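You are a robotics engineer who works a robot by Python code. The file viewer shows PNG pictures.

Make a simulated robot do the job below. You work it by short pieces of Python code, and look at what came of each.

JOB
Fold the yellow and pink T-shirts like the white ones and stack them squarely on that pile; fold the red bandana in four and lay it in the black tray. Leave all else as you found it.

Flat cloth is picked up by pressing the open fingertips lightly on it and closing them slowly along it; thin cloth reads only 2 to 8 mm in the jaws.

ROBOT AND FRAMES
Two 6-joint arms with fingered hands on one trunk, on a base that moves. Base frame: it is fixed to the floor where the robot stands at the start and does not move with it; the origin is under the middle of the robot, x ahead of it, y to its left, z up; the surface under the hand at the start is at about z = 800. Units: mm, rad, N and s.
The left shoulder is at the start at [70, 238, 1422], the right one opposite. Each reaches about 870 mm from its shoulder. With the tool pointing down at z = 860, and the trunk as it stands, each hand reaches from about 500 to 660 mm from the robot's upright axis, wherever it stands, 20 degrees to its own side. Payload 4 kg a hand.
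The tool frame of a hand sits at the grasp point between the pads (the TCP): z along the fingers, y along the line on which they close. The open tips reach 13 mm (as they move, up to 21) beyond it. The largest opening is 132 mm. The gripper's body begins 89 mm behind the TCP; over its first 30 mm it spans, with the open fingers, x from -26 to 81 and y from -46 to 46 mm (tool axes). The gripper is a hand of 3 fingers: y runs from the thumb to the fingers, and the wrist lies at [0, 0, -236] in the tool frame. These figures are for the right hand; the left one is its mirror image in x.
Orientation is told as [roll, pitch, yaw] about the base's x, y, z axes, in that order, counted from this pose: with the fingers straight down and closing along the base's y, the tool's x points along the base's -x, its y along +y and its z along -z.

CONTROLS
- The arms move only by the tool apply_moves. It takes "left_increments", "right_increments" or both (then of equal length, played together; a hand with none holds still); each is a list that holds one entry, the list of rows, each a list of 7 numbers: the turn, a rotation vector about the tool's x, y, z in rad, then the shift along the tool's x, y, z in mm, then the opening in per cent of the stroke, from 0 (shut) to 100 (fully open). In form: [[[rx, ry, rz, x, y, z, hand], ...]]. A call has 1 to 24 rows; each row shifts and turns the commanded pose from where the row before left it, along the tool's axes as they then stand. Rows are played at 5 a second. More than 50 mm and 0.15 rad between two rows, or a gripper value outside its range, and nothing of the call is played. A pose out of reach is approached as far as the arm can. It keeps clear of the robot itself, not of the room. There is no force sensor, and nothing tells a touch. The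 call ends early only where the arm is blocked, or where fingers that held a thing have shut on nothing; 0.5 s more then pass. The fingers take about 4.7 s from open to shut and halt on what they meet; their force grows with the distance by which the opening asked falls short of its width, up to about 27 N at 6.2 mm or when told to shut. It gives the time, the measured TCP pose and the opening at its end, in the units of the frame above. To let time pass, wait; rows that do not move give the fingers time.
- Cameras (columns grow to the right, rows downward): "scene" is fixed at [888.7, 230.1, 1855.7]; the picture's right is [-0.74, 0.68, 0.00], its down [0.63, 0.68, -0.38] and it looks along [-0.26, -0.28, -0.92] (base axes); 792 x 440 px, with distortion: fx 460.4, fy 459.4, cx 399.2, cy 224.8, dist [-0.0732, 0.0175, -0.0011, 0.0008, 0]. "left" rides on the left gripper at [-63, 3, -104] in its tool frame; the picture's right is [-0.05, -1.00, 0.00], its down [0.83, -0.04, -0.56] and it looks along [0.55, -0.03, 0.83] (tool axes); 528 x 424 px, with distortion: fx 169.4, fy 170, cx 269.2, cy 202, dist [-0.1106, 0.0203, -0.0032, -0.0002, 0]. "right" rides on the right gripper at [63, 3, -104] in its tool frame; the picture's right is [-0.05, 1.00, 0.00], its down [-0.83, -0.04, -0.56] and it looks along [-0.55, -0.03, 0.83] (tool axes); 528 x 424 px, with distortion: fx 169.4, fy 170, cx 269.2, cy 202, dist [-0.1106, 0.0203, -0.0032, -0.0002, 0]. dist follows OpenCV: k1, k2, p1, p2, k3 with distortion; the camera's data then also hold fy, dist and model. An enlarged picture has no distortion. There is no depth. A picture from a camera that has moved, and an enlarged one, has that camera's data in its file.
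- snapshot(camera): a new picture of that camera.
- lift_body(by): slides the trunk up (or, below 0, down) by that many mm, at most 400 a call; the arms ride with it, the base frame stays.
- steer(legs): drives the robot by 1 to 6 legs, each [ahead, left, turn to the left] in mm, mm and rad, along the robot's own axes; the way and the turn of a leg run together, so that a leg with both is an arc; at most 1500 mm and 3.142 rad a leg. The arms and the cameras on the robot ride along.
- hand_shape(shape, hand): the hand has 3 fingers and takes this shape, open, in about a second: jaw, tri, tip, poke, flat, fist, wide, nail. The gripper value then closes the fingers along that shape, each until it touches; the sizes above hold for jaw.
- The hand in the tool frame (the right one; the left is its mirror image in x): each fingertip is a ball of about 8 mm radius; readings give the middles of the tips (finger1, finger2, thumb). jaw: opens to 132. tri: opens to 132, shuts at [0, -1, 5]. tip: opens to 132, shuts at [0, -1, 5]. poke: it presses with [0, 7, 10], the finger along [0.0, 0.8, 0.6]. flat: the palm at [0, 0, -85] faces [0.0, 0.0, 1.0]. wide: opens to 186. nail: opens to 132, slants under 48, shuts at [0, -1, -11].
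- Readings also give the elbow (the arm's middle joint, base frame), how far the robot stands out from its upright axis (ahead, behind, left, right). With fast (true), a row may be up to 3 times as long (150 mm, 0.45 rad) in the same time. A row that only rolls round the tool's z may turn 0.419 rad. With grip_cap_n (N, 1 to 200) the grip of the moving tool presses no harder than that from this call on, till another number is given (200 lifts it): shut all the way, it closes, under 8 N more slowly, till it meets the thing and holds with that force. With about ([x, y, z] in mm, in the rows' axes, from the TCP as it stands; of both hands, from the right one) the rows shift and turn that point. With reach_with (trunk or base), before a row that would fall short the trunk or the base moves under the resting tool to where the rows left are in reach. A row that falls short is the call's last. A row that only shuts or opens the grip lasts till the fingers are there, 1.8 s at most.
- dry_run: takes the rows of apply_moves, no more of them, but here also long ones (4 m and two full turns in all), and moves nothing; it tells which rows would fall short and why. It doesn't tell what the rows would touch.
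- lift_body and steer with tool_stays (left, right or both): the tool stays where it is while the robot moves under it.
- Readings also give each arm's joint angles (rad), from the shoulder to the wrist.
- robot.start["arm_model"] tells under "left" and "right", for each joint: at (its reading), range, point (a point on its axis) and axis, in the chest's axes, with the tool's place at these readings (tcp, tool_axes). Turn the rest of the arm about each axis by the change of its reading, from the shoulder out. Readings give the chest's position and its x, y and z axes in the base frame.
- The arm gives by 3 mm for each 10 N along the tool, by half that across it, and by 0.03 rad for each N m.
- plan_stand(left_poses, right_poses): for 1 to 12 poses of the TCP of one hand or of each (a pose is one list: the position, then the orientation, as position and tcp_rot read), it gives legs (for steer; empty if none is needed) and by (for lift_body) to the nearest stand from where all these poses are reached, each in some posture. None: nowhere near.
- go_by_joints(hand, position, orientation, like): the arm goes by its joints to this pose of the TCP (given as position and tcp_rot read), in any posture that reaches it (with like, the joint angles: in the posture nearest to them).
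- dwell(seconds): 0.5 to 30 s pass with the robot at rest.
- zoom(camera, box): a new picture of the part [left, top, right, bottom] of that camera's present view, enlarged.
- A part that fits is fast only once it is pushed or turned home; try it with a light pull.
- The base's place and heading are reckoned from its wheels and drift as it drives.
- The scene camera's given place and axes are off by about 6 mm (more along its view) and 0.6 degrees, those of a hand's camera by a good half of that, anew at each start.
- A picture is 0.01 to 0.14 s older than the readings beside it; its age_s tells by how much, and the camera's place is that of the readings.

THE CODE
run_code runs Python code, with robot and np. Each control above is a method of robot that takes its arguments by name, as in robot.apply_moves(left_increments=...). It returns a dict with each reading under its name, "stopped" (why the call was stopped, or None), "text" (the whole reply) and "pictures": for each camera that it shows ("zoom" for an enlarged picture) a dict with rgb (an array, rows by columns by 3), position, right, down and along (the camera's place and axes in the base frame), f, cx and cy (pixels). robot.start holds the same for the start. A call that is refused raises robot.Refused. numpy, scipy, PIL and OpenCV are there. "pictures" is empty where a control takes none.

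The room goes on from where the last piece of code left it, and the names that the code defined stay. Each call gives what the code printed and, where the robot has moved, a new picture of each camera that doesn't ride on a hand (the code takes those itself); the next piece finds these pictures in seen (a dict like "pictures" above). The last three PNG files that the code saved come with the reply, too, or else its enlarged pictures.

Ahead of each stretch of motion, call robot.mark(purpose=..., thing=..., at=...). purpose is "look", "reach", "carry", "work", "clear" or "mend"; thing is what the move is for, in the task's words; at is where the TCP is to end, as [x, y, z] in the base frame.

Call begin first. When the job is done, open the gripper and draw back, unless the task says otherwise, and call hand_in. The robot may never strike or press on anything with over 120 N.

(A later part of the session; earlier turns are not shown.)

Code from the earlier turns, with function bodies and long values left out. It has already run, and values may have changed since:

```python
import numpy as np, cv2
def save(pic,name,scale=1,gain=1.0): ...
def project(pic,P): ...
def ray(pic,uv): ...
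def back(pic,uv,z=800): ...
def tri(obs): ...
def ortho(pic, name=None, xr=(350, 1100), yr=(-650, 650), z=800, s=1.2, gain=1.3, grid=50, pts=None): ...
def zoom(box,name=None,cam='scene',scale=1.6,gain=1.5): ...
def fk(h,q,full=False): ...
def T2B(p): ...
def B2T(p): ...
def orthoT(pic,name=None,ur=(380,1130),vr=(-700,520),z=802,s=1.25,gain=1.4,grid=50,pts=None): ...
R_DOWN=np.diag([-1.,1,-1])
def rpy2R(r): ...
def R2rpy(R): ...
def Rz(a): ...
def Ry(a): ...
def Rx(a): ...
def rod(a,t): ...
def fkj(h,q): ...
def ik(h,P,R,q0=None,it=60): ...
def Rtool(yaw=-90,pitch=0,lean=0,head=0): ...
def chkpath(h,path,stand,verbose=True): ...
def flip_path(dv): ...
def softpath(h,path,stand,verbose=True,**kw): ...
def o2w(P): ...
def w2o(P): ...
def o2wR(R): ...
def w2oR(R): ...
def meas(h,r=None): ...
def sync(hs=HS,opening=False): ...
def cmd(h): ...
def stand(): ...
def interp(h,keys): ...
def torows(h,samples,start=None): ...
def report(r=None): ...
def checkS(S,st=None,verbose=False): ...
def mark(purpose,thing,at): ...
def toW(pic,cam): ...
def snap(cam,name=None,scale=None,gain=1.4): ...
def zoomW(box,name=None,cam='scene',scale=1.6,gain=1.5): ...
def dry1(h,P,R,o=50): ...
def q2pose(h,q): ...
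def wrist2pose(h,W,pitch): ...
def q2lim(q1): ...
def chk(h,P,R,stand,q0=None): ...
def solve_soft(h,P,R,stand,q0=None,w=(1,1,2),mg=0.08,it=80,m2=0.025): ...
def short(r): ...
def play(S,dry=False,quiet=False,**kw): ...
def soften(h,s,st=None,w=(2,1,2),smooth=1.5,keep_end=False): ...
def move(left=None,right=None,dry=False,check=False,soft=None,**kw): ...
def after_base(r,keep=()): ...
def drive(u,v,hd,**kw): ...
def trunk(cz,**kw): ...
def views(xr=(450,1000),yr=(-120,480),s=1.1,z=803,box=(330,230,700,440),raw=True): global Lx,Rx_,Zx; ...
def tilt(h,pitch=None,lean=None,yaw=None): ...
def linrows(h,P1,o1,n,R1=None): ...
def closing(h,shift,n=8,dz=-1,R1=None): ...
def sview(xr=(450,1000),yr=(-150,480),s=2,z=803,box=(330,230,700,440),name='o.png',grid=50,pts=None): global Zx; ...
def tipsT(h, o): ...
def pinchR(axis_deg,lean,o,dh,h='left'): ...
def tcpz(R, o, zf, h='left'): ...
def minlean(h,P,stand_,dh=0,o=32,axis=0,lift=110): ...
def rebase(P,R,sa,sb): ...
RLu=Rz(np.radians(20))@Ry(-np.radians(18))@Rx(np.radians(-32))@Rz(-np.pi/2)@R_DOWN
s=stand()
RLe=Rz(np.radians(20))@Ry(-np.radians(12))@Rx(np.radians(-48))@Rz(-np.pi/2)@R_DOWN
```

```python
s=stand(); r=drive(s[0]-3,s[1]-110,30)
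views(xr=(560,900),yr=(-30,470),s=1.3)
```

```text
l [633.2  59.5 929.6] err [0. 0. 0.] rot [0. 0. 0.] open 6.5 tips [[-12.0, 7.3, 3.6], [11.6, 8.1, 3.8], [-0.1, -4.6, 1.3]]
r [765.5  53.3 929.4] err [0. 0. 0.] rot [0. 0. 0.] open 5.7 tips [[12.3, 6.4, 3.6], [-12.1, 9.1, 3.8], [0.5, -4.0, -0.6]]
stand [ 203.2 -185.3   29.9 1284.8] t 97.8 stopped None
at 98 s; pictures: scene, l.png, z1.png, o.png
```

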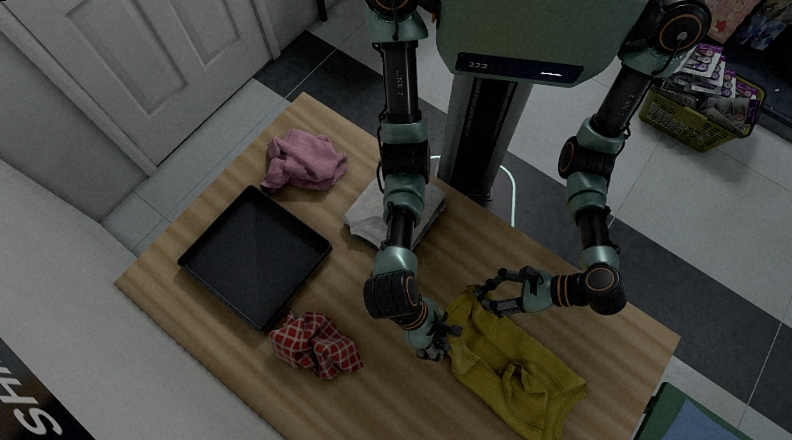

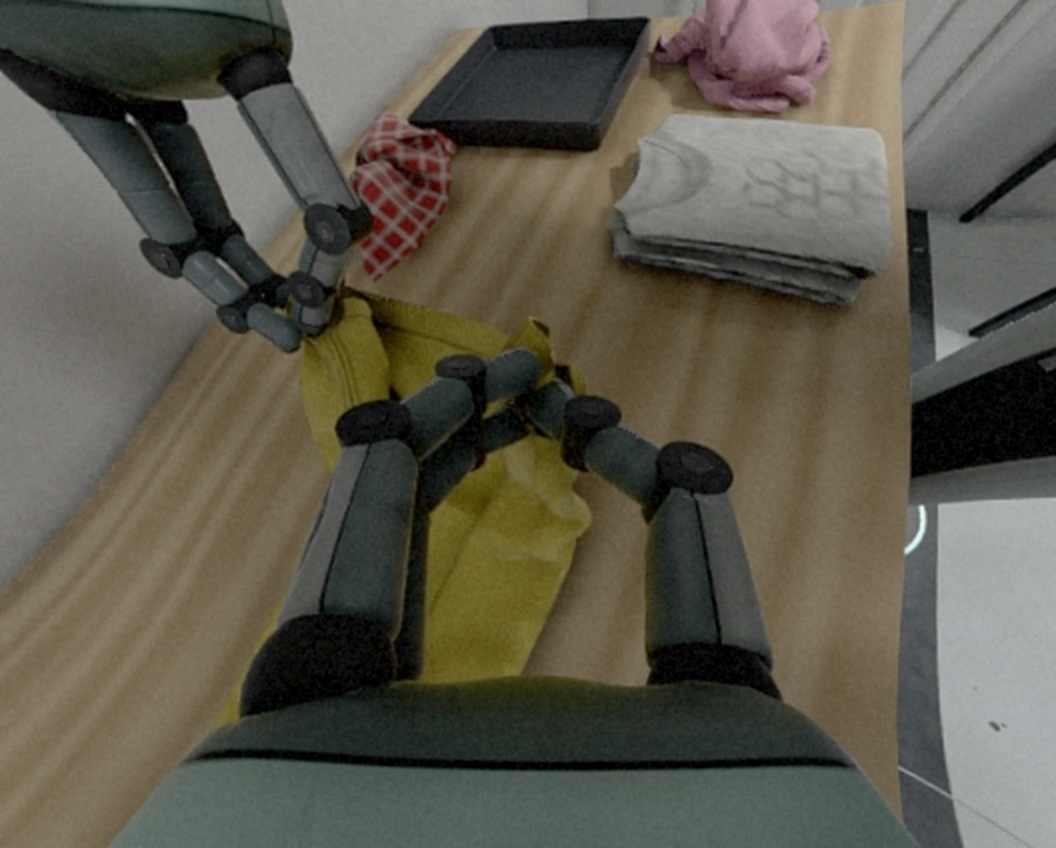

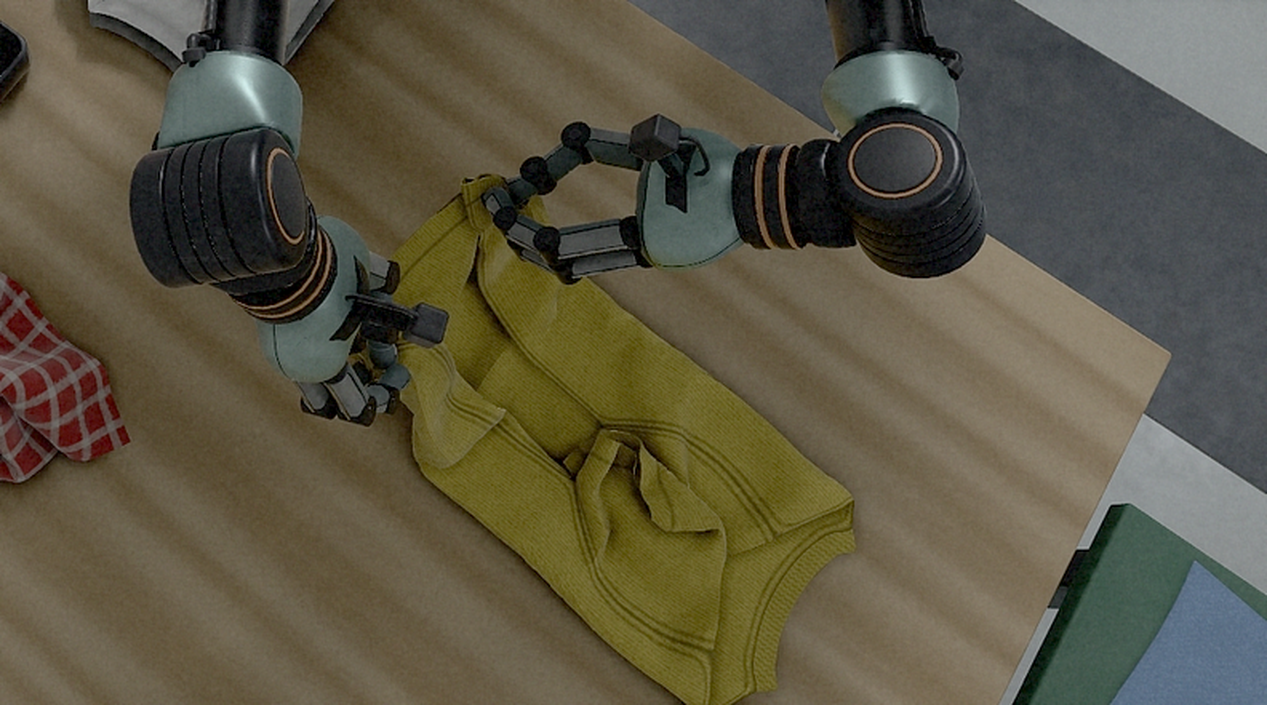

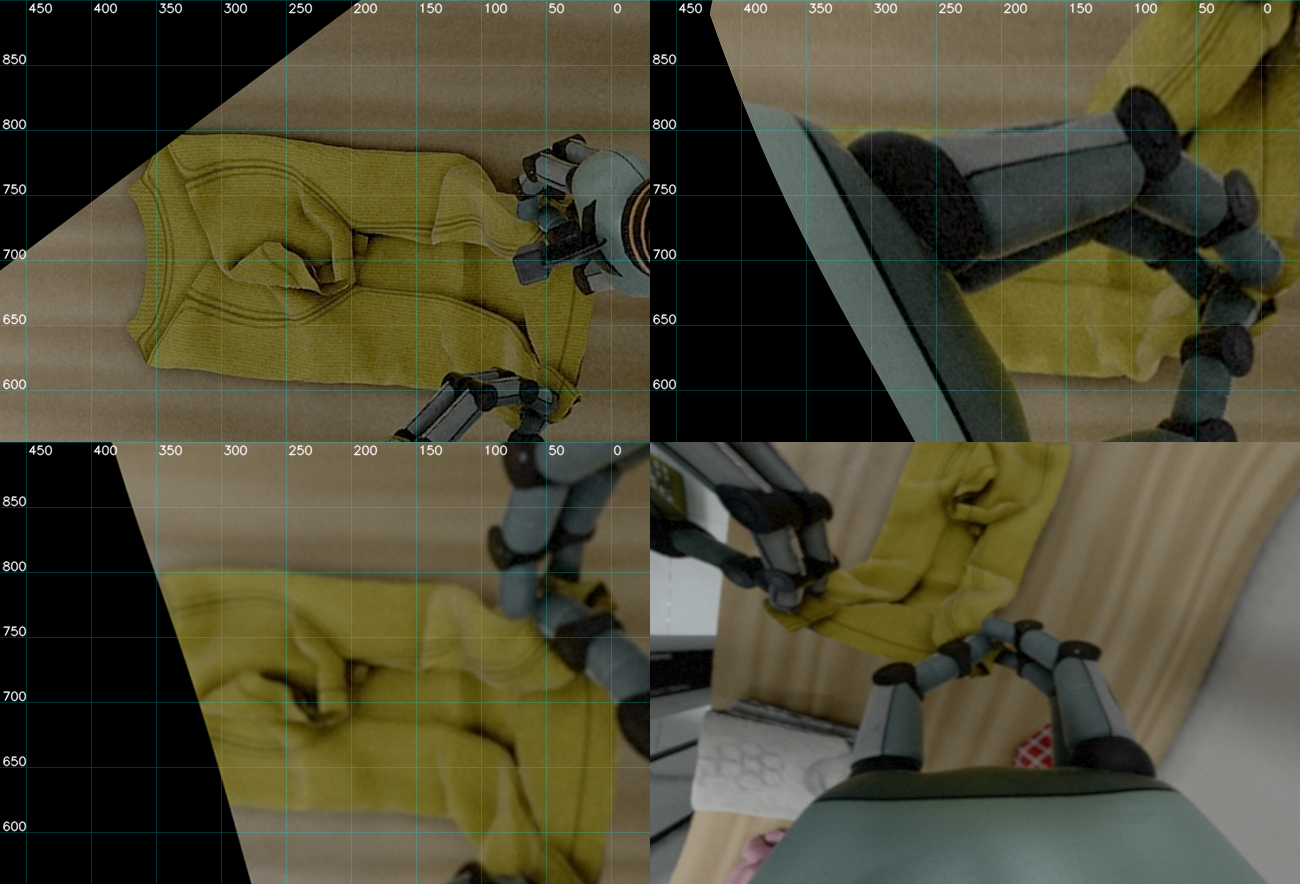

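```python
mark('work','yellow T-shirt, fold hem to collar',(641,262,858))
s=stand(); r=drive(s[0]+3,s[1]+110,30)
r=move(left=[(4,(639,218,914),None,0),(4,(641,250,885),None,0),(4,(642,260,860),None,0)],right=[(4,(770,212,914),None,0),(4,(772,244,885),None,0),(4,(773,254,860),Rz(np.radians(20))@Rx(np.radians(22))@Rz(-np.pi/2)@R_DOWN,0)],soft=True)
views(xr=(560,900),yr=(-30,470),s=1.3)
```

```text
l [634.8 170.8 930.1] err [0. 0. 0.] rot [0. 0. 0.] open 6.5 tips [[-12.0, 7.3, 3.6], [11.6, 8.1, 3.8], [-0.1, -4.6, 1.3]]
r [767.3 164.7 930.2] err [0. 0. 0.] rot [0. 0. 0.] open 5.7 tips [[12.3, 6.4, 3.6], [-12.1, 9.1, 3.8], [0.5, -4.0, -0.6]]
stand [ 203.8  -72.2   30.2 1284.8] t 99.8 stopped None
left rows 12 max step 15.0 0.0 max dq 0.05 margin (np.float64(0.04), 0, [0.31, -0.12, 0.0, 1.57, 0.88, -1.76, -0.0])
right rows 12 max step 15.0 0.034 max dq 0.1 margin (np.float64(0.03), 4, [0.71, -0.21, 0.0, 1.1, 0.27, -1.63, 0.35])
l [642.  260.7 859.2] err [-0.   0.7 -0.8] rot [-0. -0. -0.] open 6.5 tips [[-12.0, 7.3, 3.6], [11.6, 8.1, 3.8], [-0.1, -4.6, 1.3]]
r [773.8 254.7 860. ] err [0.8 0.7 0. ] rot [-0.001  0.002 -0.001] open 5.4 tips [[12.3, 6.4, 3.6], [-12.1, 9.1, 3.8], [0.5, -4.0, -0.6]]
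stand [ 203.8  -72.3   30.2 1284.8] t 102.8 stopped None
at 103 s; pictures: scene, l.png, z1.png, o.png
```

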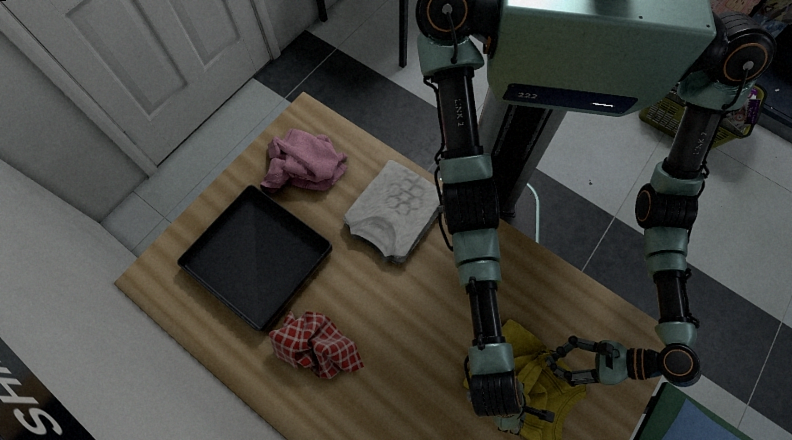

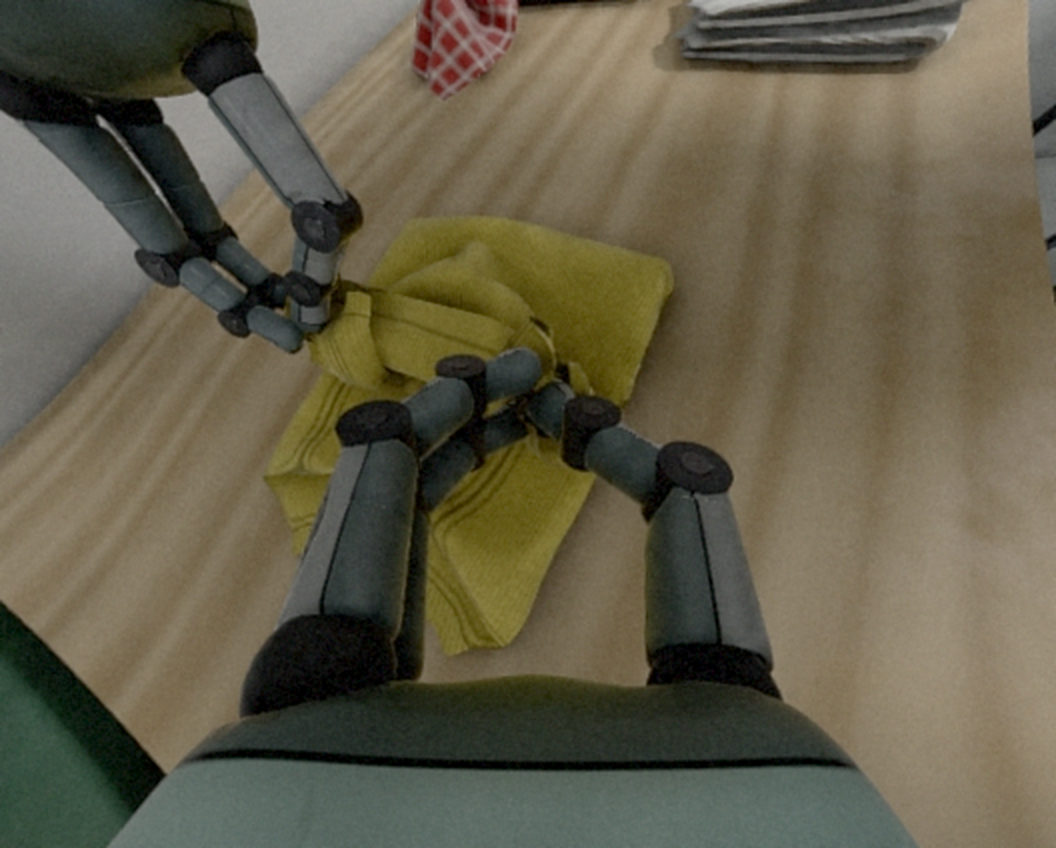

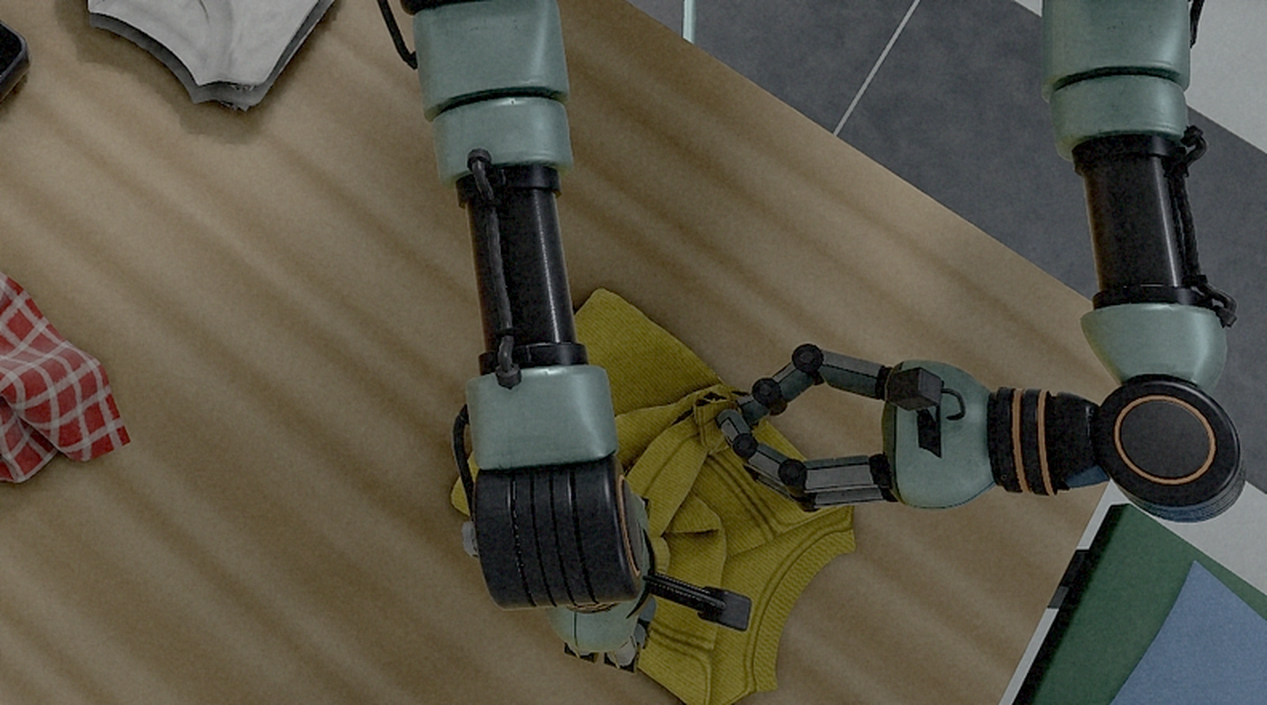

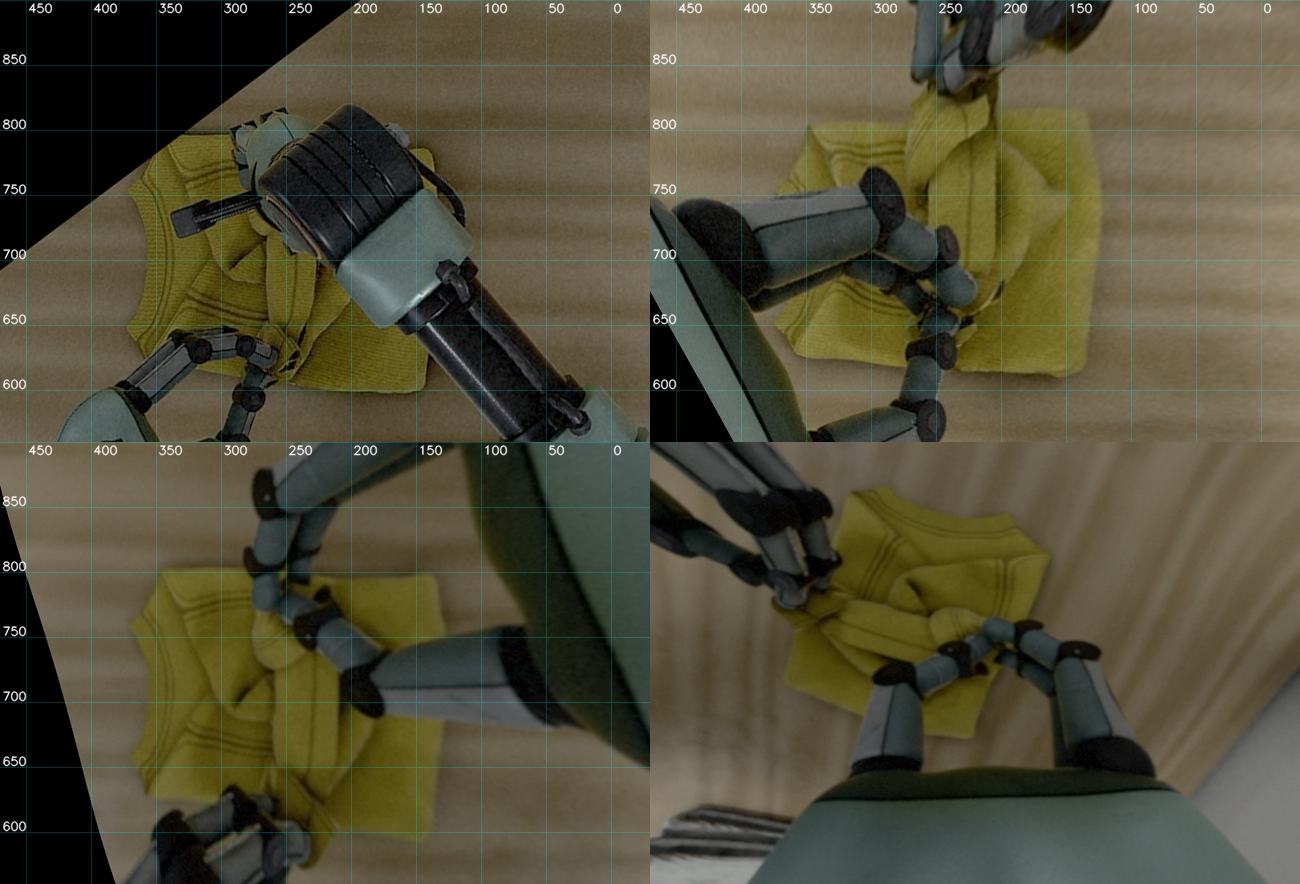

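```python
r=move(left=[(4,(642,282,860),None,0)],right=[(4,(773,276,860),None,0)],soft=True)
mark('clear','yellow T-shirt, let go of the hem',(630,320,930))
r=move(left=[(7,(640,287,864),None,28),(7,(625,320,935),RLu,34)],right=[(7,(775,281,864),None,28),(7,(775,280,935),None,34)],soft=True)
views(xr=(560,900),yr=(-30,470),s=1.3)
```

```text
left rows 4 max step 6.9 0.0 max dq 0.02 margin (np.float64(0.24), 0, [0.45, 0.06, 0.0, 1.15, 1.03, -1.63, -0.25])
right rows 4 max step 6.9 0.014 max dq 0.08 margin (np.float64(0.05), 3, [1.02, -0.26, 0.0, 0.4, 0.24, -1.27, 0.34])
l [642.  282.7 859.6] err [-0.   0.7 -0.4] rot [-0. -0. -0.] open 6.5 tips [[-12.0, 7.3, 3.6], [11.6, 8.1, 3.8], [-0.1, -4.6, 1.3]]
r [772.7 276.2 859.8] err [-0.3  0.2 -0.2] rot [-0.    -0.002 -0.002] open 5.4 tips [[12.3, 6.4, 3.6], [-12.1, 9.1, 3.8], [0.5, -4.0, -0.6]]
stand [ 203.8  -72.3   30.2 1284.8] t 104.9 stopped None
left rows 14 max step 15.7 0.084 max dq 0.11 margin (np.float64(0.21), 13, [0.42, 0.07, 0.0, 1.62, 0.7, -1.8, -0.04])
right rows 14 max step 14.1 0.006 max dq 0.07 margin (np.float64(0.03), 11, [0.99, -0.28, 0.0, 0.62, 0.23, -1.47, 0.39])
l [625. 321. 935.] err [-0.  1. -0.] rot [-0.003 -0.001 -0.001] open 43.7 tips [[-12.0, 30.1, 5.1], [12.1, 30.4, 6.0], [-0.3, -30.7, 3.6]]
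r [774.7 279.8 933.8] err [-0.3 -0.2 -1.2] rot [-0.001 -0.002 -0.002] open 42.7 tips [[12.0, 29.8, 5.8], [-12.2, 30.1, 6.1], [-0.9, -30.2, 4.3]]
stand [ 203.8  -72.3   30.2 1284.8] t 108.3 stopped None
at 108 s; pictures: scene, l.png, z1.png, o.png
```

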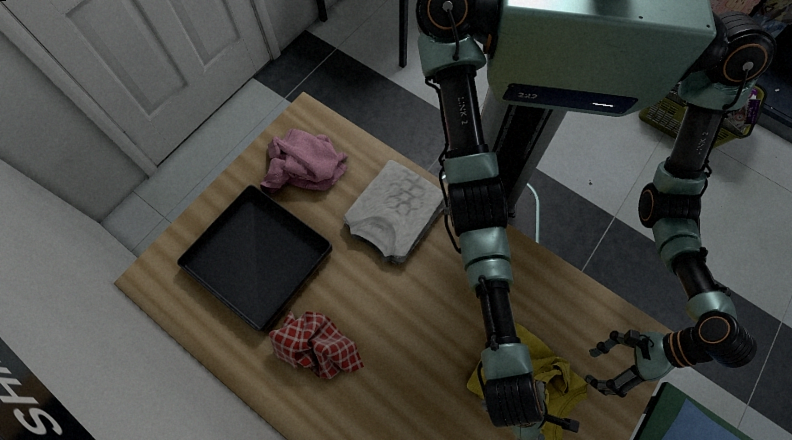

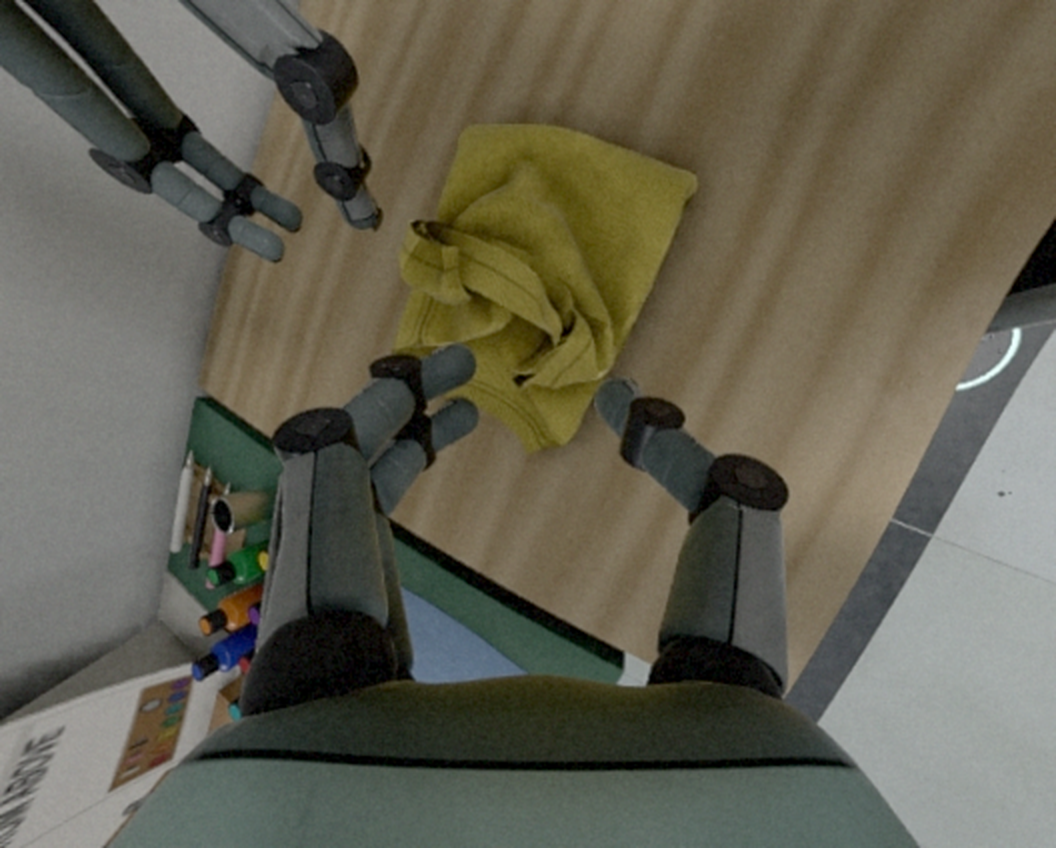

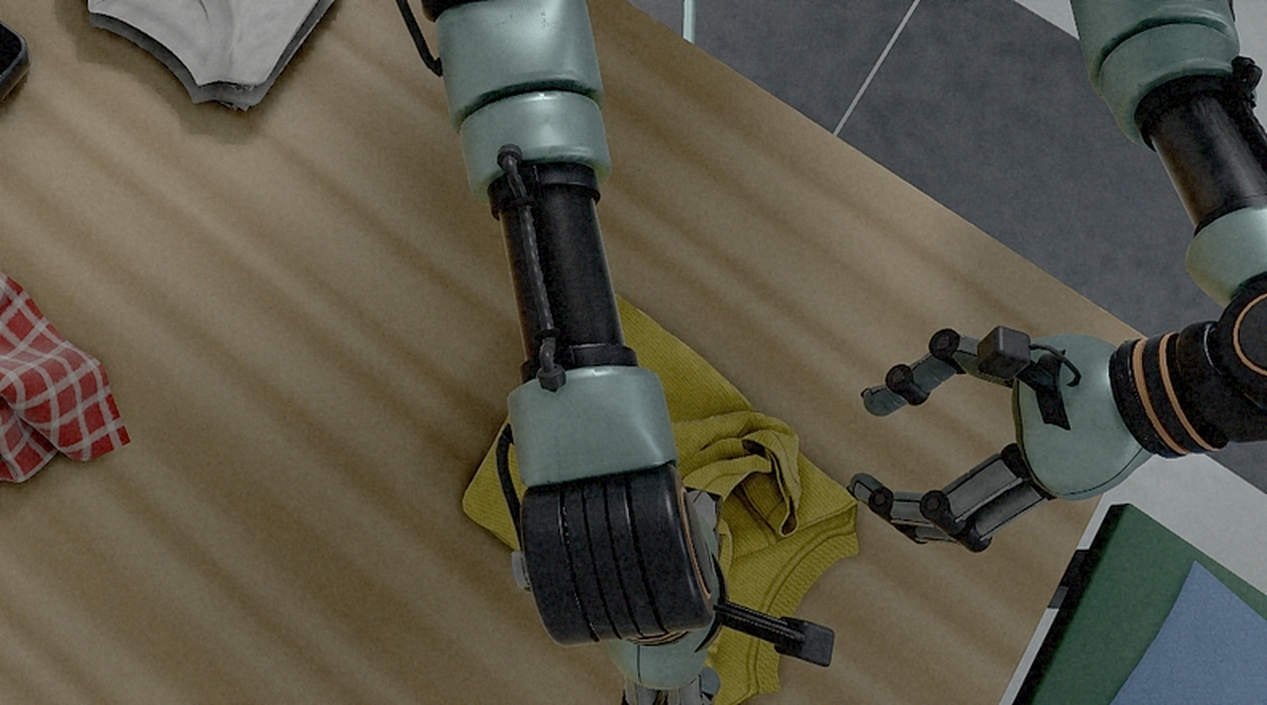

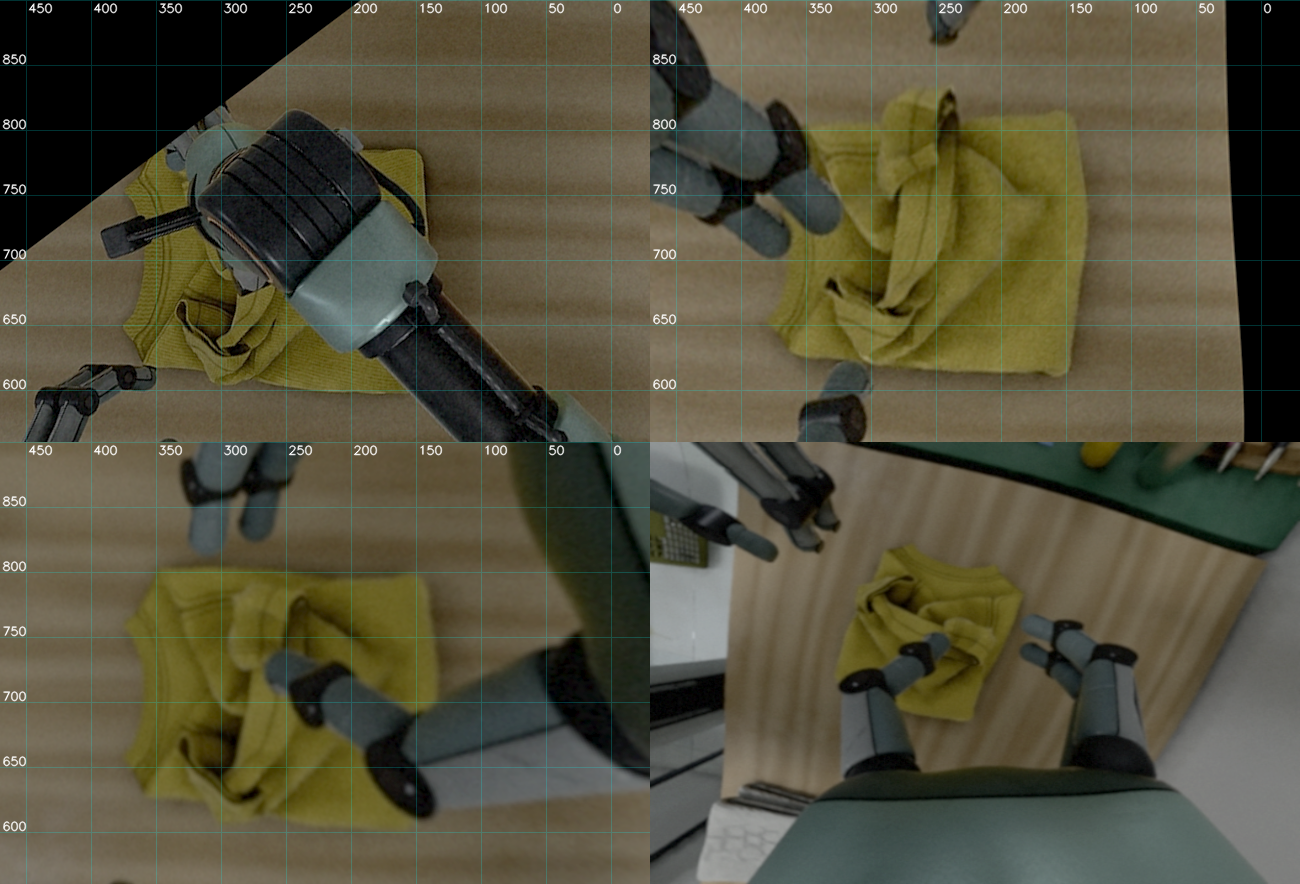

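```python
zA=zoomW([185,50,365,235],'z1.png',cam='left',scale=2);zB=zoomW([130,90,310,290],'z2.png',cam='right',scale=2)
```

```text
at 108 s; pictures: z1.png, z2.png
```

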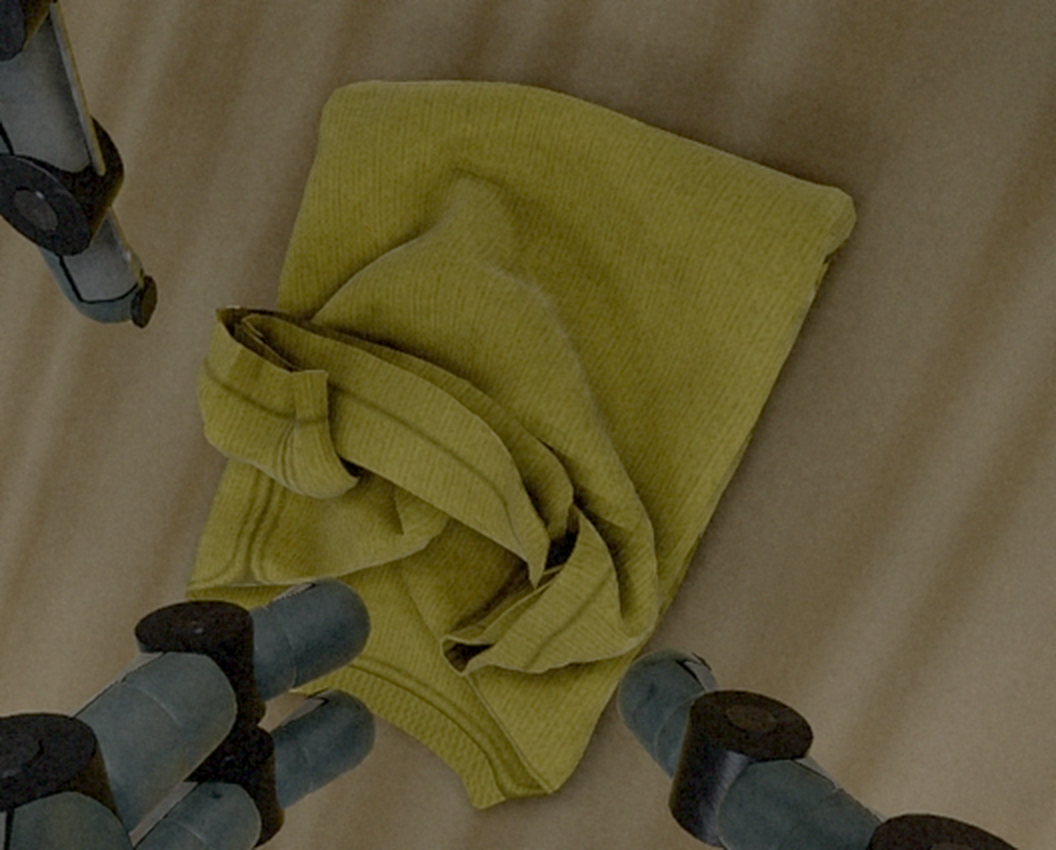

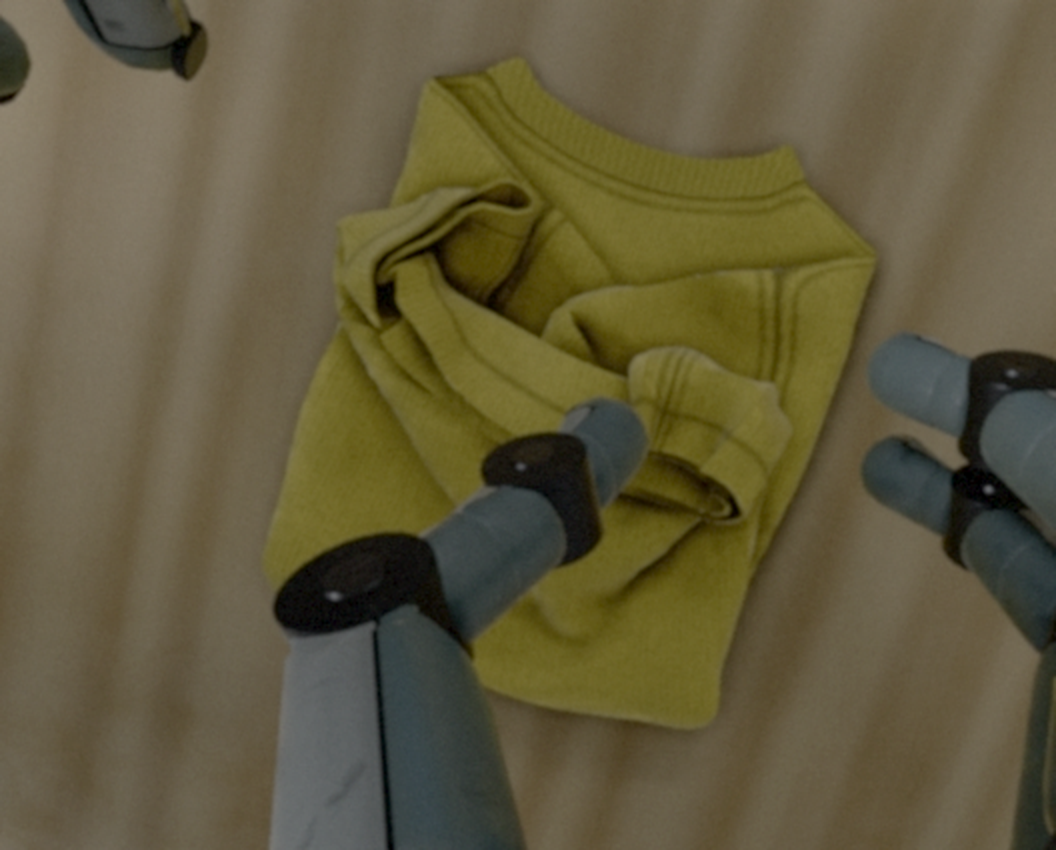

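```python
SA=(118,120,0,1285); s0=stand()
print(softpath('left',[((704,240,822),Rtool(y)) for y in (-90,-45,2)],SA)[0])
a=rebase((704,240,900),Rtool(-90),SA,s0); b=rebase((690,-10,930),Rtool(-90,5,15),SA,s0); print(a[0],b[0])
mark('reach','yellow T-shirt, folded packet',(704,240,900))
r=move(left=[(14,a[0]+[0,0,15],a[1],77)],right=[(14,*b,30)],soft=True)
r=drive(*SA[:3])
views(xr=(560,900),yr=(-30,470),s=1.3,z=820)
```

```text
l [704 240 822] [ 0.66 -0.21  0.    0.99 -0.11 -1.72  0.12] e 0.1 dev [ 3. -3. -0.] elb 1057
l [704 240 822] [ 0.66 -0.21  0.    0.99 -0.11 -1.72  0.9 ] e 0.1 dev [ 4.  0. -0.] elb 1057
l [704 240 822] [ 0.66 -0.21  0.    0.99 -0.11 -1.72  1.72] e 0.1 dev [ 2.  3. -0.] elb 1057
4.781895762221261
[649.98429162 326.13950165 899.8       ] [763.61947687 103.01835815 929.8       ]
left rows 14 max step 3.1 0.053 max dq 0.08 margin (np.float64(0.03), 12, [0.58, -0.18, 0.0, 1.43, 0.04, -1.91, 0.11])
right rows 14 max step 16.8 0.025 max dq 0.08 margin (np.float64(0.03), 0, [0.97, -0.27, 0.0, 0.73, 0.24, -1.55, 0.4])
l [649.8 327.2 914.7] err [-0.2  1.1 -0.1] rot [ 0.002 -0.001 -0.   ] open 101.0 tips [[-12.2, 58.1, 5.2], [12.1, 57.9, 5.6], [0.0, -59.4, 3.7]]
r [764.4 103.3 930.1] err [0.7 0.3 0.3] rot [-0.007  0.    -0.001] open 38.6 tips [[11.1, 27.5, 5.5], [-12.4, 27.5, 5.6], [-0.4, -28.6, 4.2]]
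stand [ 203.8  -72.3   30.2 1284.8] t 112.4 stopped None
l [704.8 248.3 914.8] err [0. 0. 0.] rot [0. 0. 0.] open 101.0 tips [[-12.0, 59.7, 5.0], [12.1, 57.9, 5.6], [0.0, -59.4, 3.7]]
r [692.9  -2.6 929.2] err [0. 0. 0.] rot [0. 0. 0.] open 38.6 tips [[11.1, 27.5, 5.5], [-12.4, 27.5, 5.6], [-0.4, -28.6, 4.2]]
stand [ 120.8  123.     0.2 1284.8] t 114.9 stopped None
at 115 s; pictures: scene, l.png, z1.png, o.png
```

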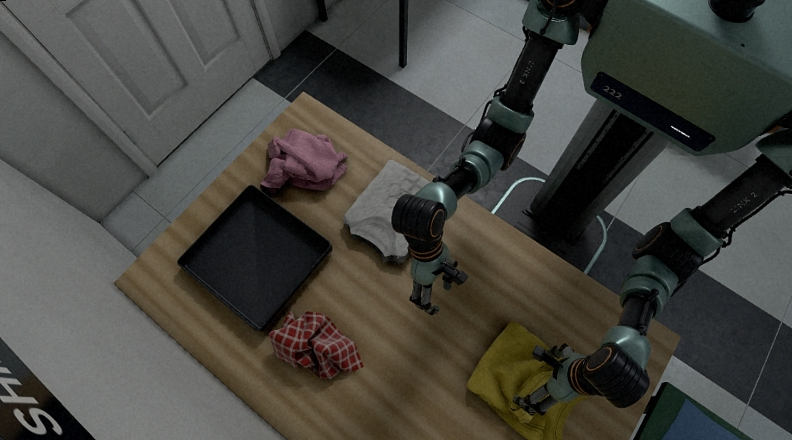

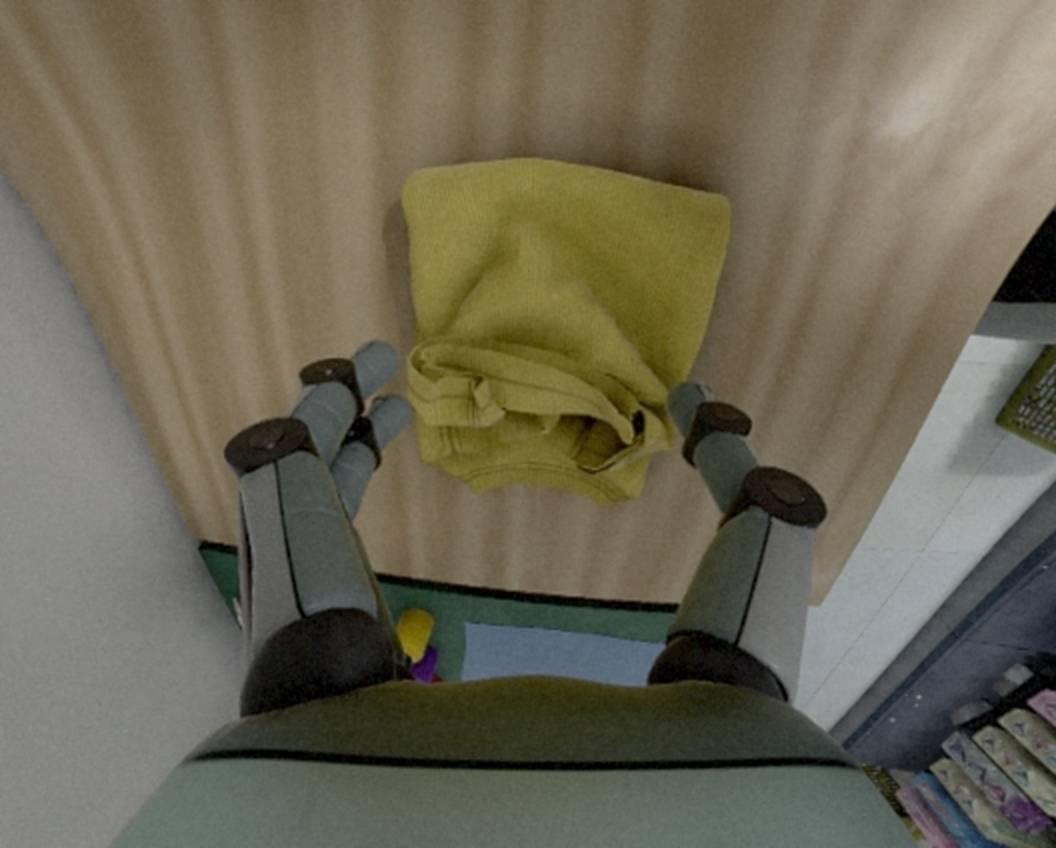

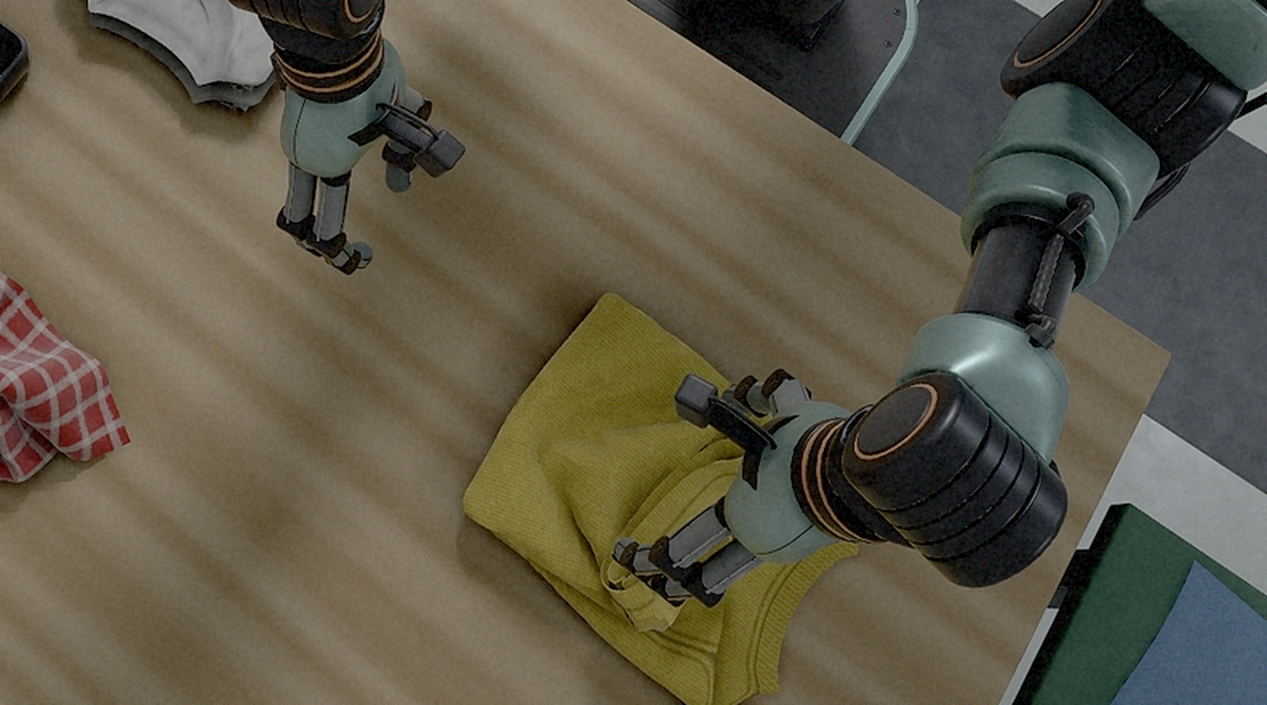

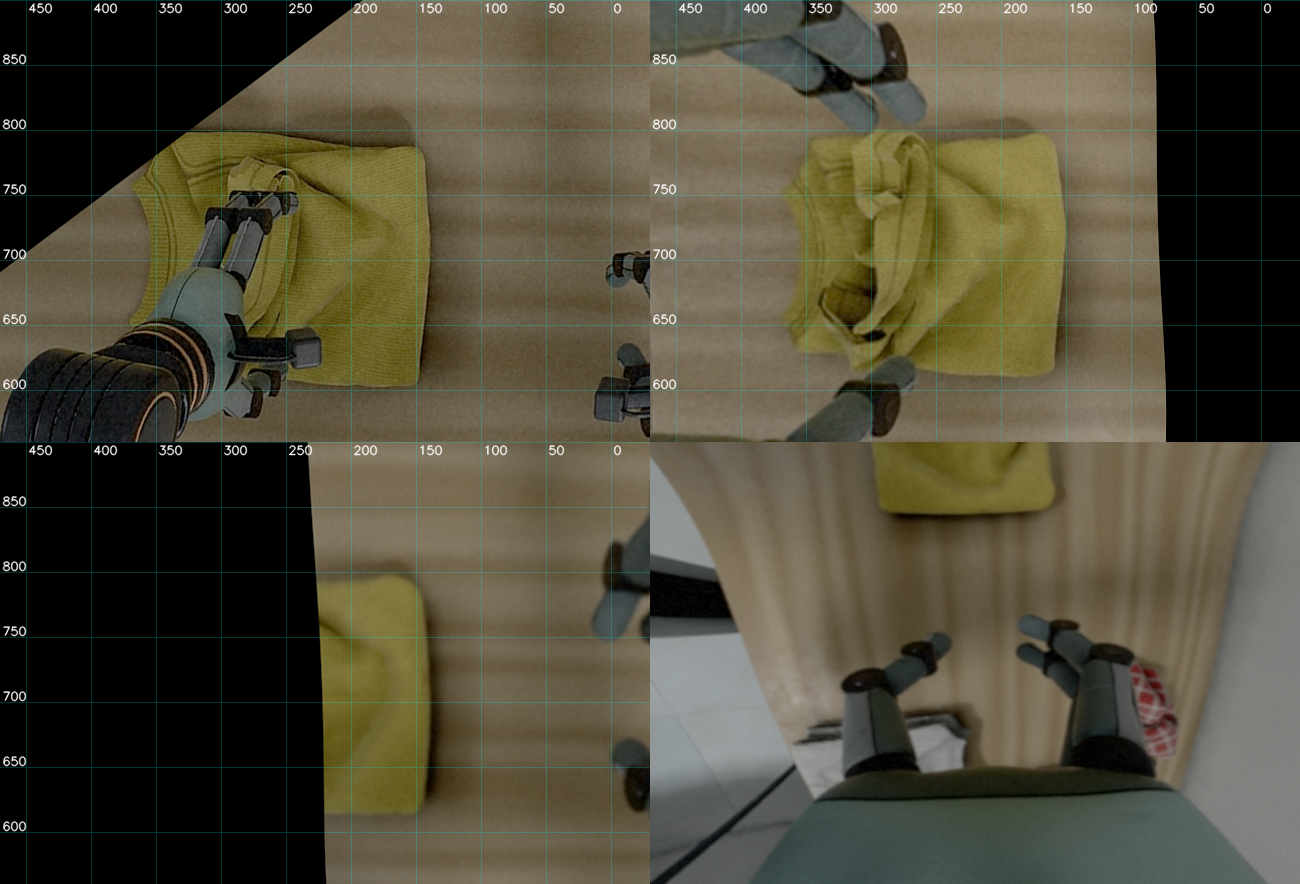

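```python
s=stand()
for cz in (1285,1310,1335):
    softpath('left',[((706,243,822),Rtool(y)) for y in (-90,2)],(s[0],s[1],s[2],cz))
S=move(left=[(8,(706,243,823),Rtool(-90,0.7),77)],check=True); play(S,dry=True)
```

```text
l [706 243 822] [ 0.66 -0.21  0.    0.99 -0.11 -1.72  0.12] e 0.1 dev [ 4. -3. -0.] elb 1058
l [706 243 822] [ 0.66 -0.21  0.    0.99 -0.11 -1.72  1.72] e 0.1 dev [ 3.  4. -0.] elb 1058
l [706 243 822] [ 0.66 -0.21  0.    0.92 -0.12 -1.64  0.12] e 0.0 dev [ 3. -2. -0.] elb 1082
l [706 243 822] [ 0.66 -0.21  0.    0.92 -0.12 -1.64  1.73] e 0.0 dev [ 2.  3. -0.] elb 1082
l [706 243 822] [ 0.66 -0.21  0.    0.84 -0.13 -1.55  0.13] e 0.0 dev [ 2. -1. -0.] elb 1106
l [706 243 822] [ 0.66 -0.21  0.    0.84 -0.13 -1.55  1.74] e 0.0 dev [ 1.  2. -0.] elb 1106
left rows 8 max step 15.1 0.035 max dq 0.06 margin (np.float64(-0.03), 7, [0.6, -0.25, 0.0, 1.1, -0.2, -1.69, 0.11])
DRY: ['every row is in reach']
at 115 s; pictures: scene
```

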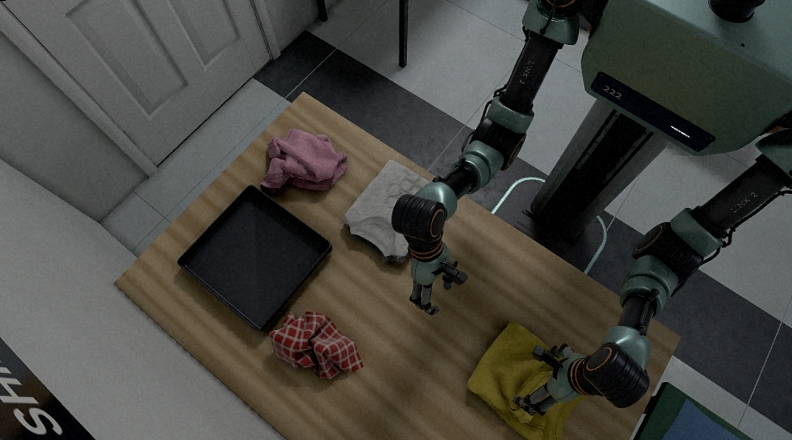

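```python
r=move(left=[(9,(708,243,822),Rtool(-90,0.7,-3.5),77),(1,None,None,77)])
z=zoomW([140,70,400,260],'z1.png',cam='left')
```

```text
left rows 10 max step 14.4 0.025 max dq 0.05 margin (np.float64(-0.0), 9, [0.6, -0.22, 0.0, 1.1, -0.12, -1.69, 0.1])
l [708.3 242.4 824.2] err [ 0.3 -0.6  2.2] rot [-0.002 -0.005  0.003] open 100.2 tips [[-12.0, 59.7, 5.0], [12.3, 58.9, 3.9], [0.0, -59.4, 3.7]]
r [692.2  -2.7 929.7] err [-0.7 -0.1  0.5] rot [ 0.    -0.002 -0.001] open 38.6 tips [[11.1, 27.5, 5.5], [-12.4, 27.5, 5.6], [-0.4, -28.6, 4.2]]
stand [ 120.8  123.1    0.2 1284.9] t 117.0 stopped None
at 117 s; pictures: scene, z1.png
```

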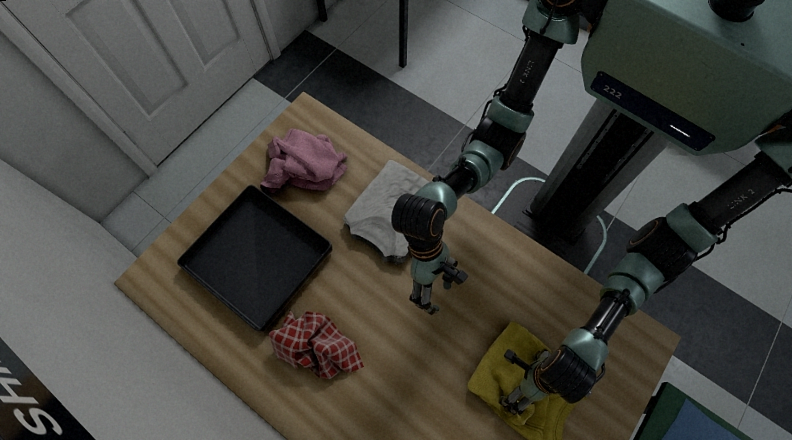

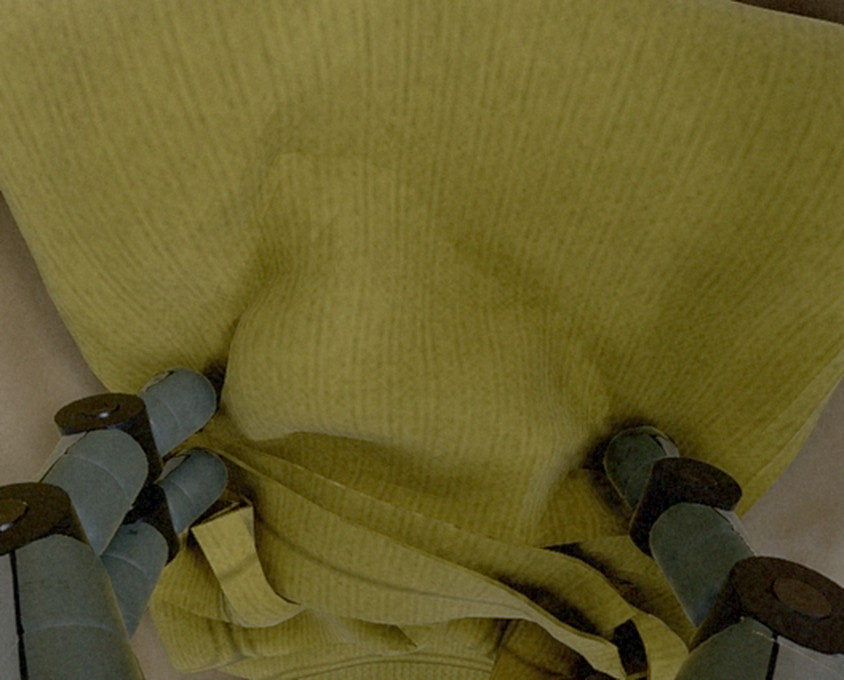

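```python
mark('work','yellow T-shirt, turn the packet',(720,246,823))
r=move(left=[(7,(716,245,823),Rtool(-65,0,-1.5),77)])
views(xr=(560,900),yr=(-30,470),s=1.3,z=815)
```

```text
left rows 7 max step 1.6 0.083 max dq 0.08 margin (np.float64(-0.0), 1, [0.61, -0.22, 0.0, 1.08, -0.13, -1.69, 0.21])
l [717.  244.3 825.3] err [ 1.  -0.7  2.3] rot [ 0.005 -0.01  -0.005] open 101.8 tips [[-12.0, 59.7, 5.0], [12.3, 58.8, 5.0], [0.0, -59.4, 3.7]]
r [692.5  -2.9 929.5] err [-0.3 -0.2  0.3] rot [ 0.    -0.002 -0.001] open 38.6 tips [[11.1, 27.5, 5.5], [-12.4, 27.5, 5.6], [-0.4, -28.6, 4.2]]
stand [ 120.8  123.1    0.2 1284.8] t 118.9 stopped None
at 119 s; pictures: scene, l.png, z1.png, o.png
```

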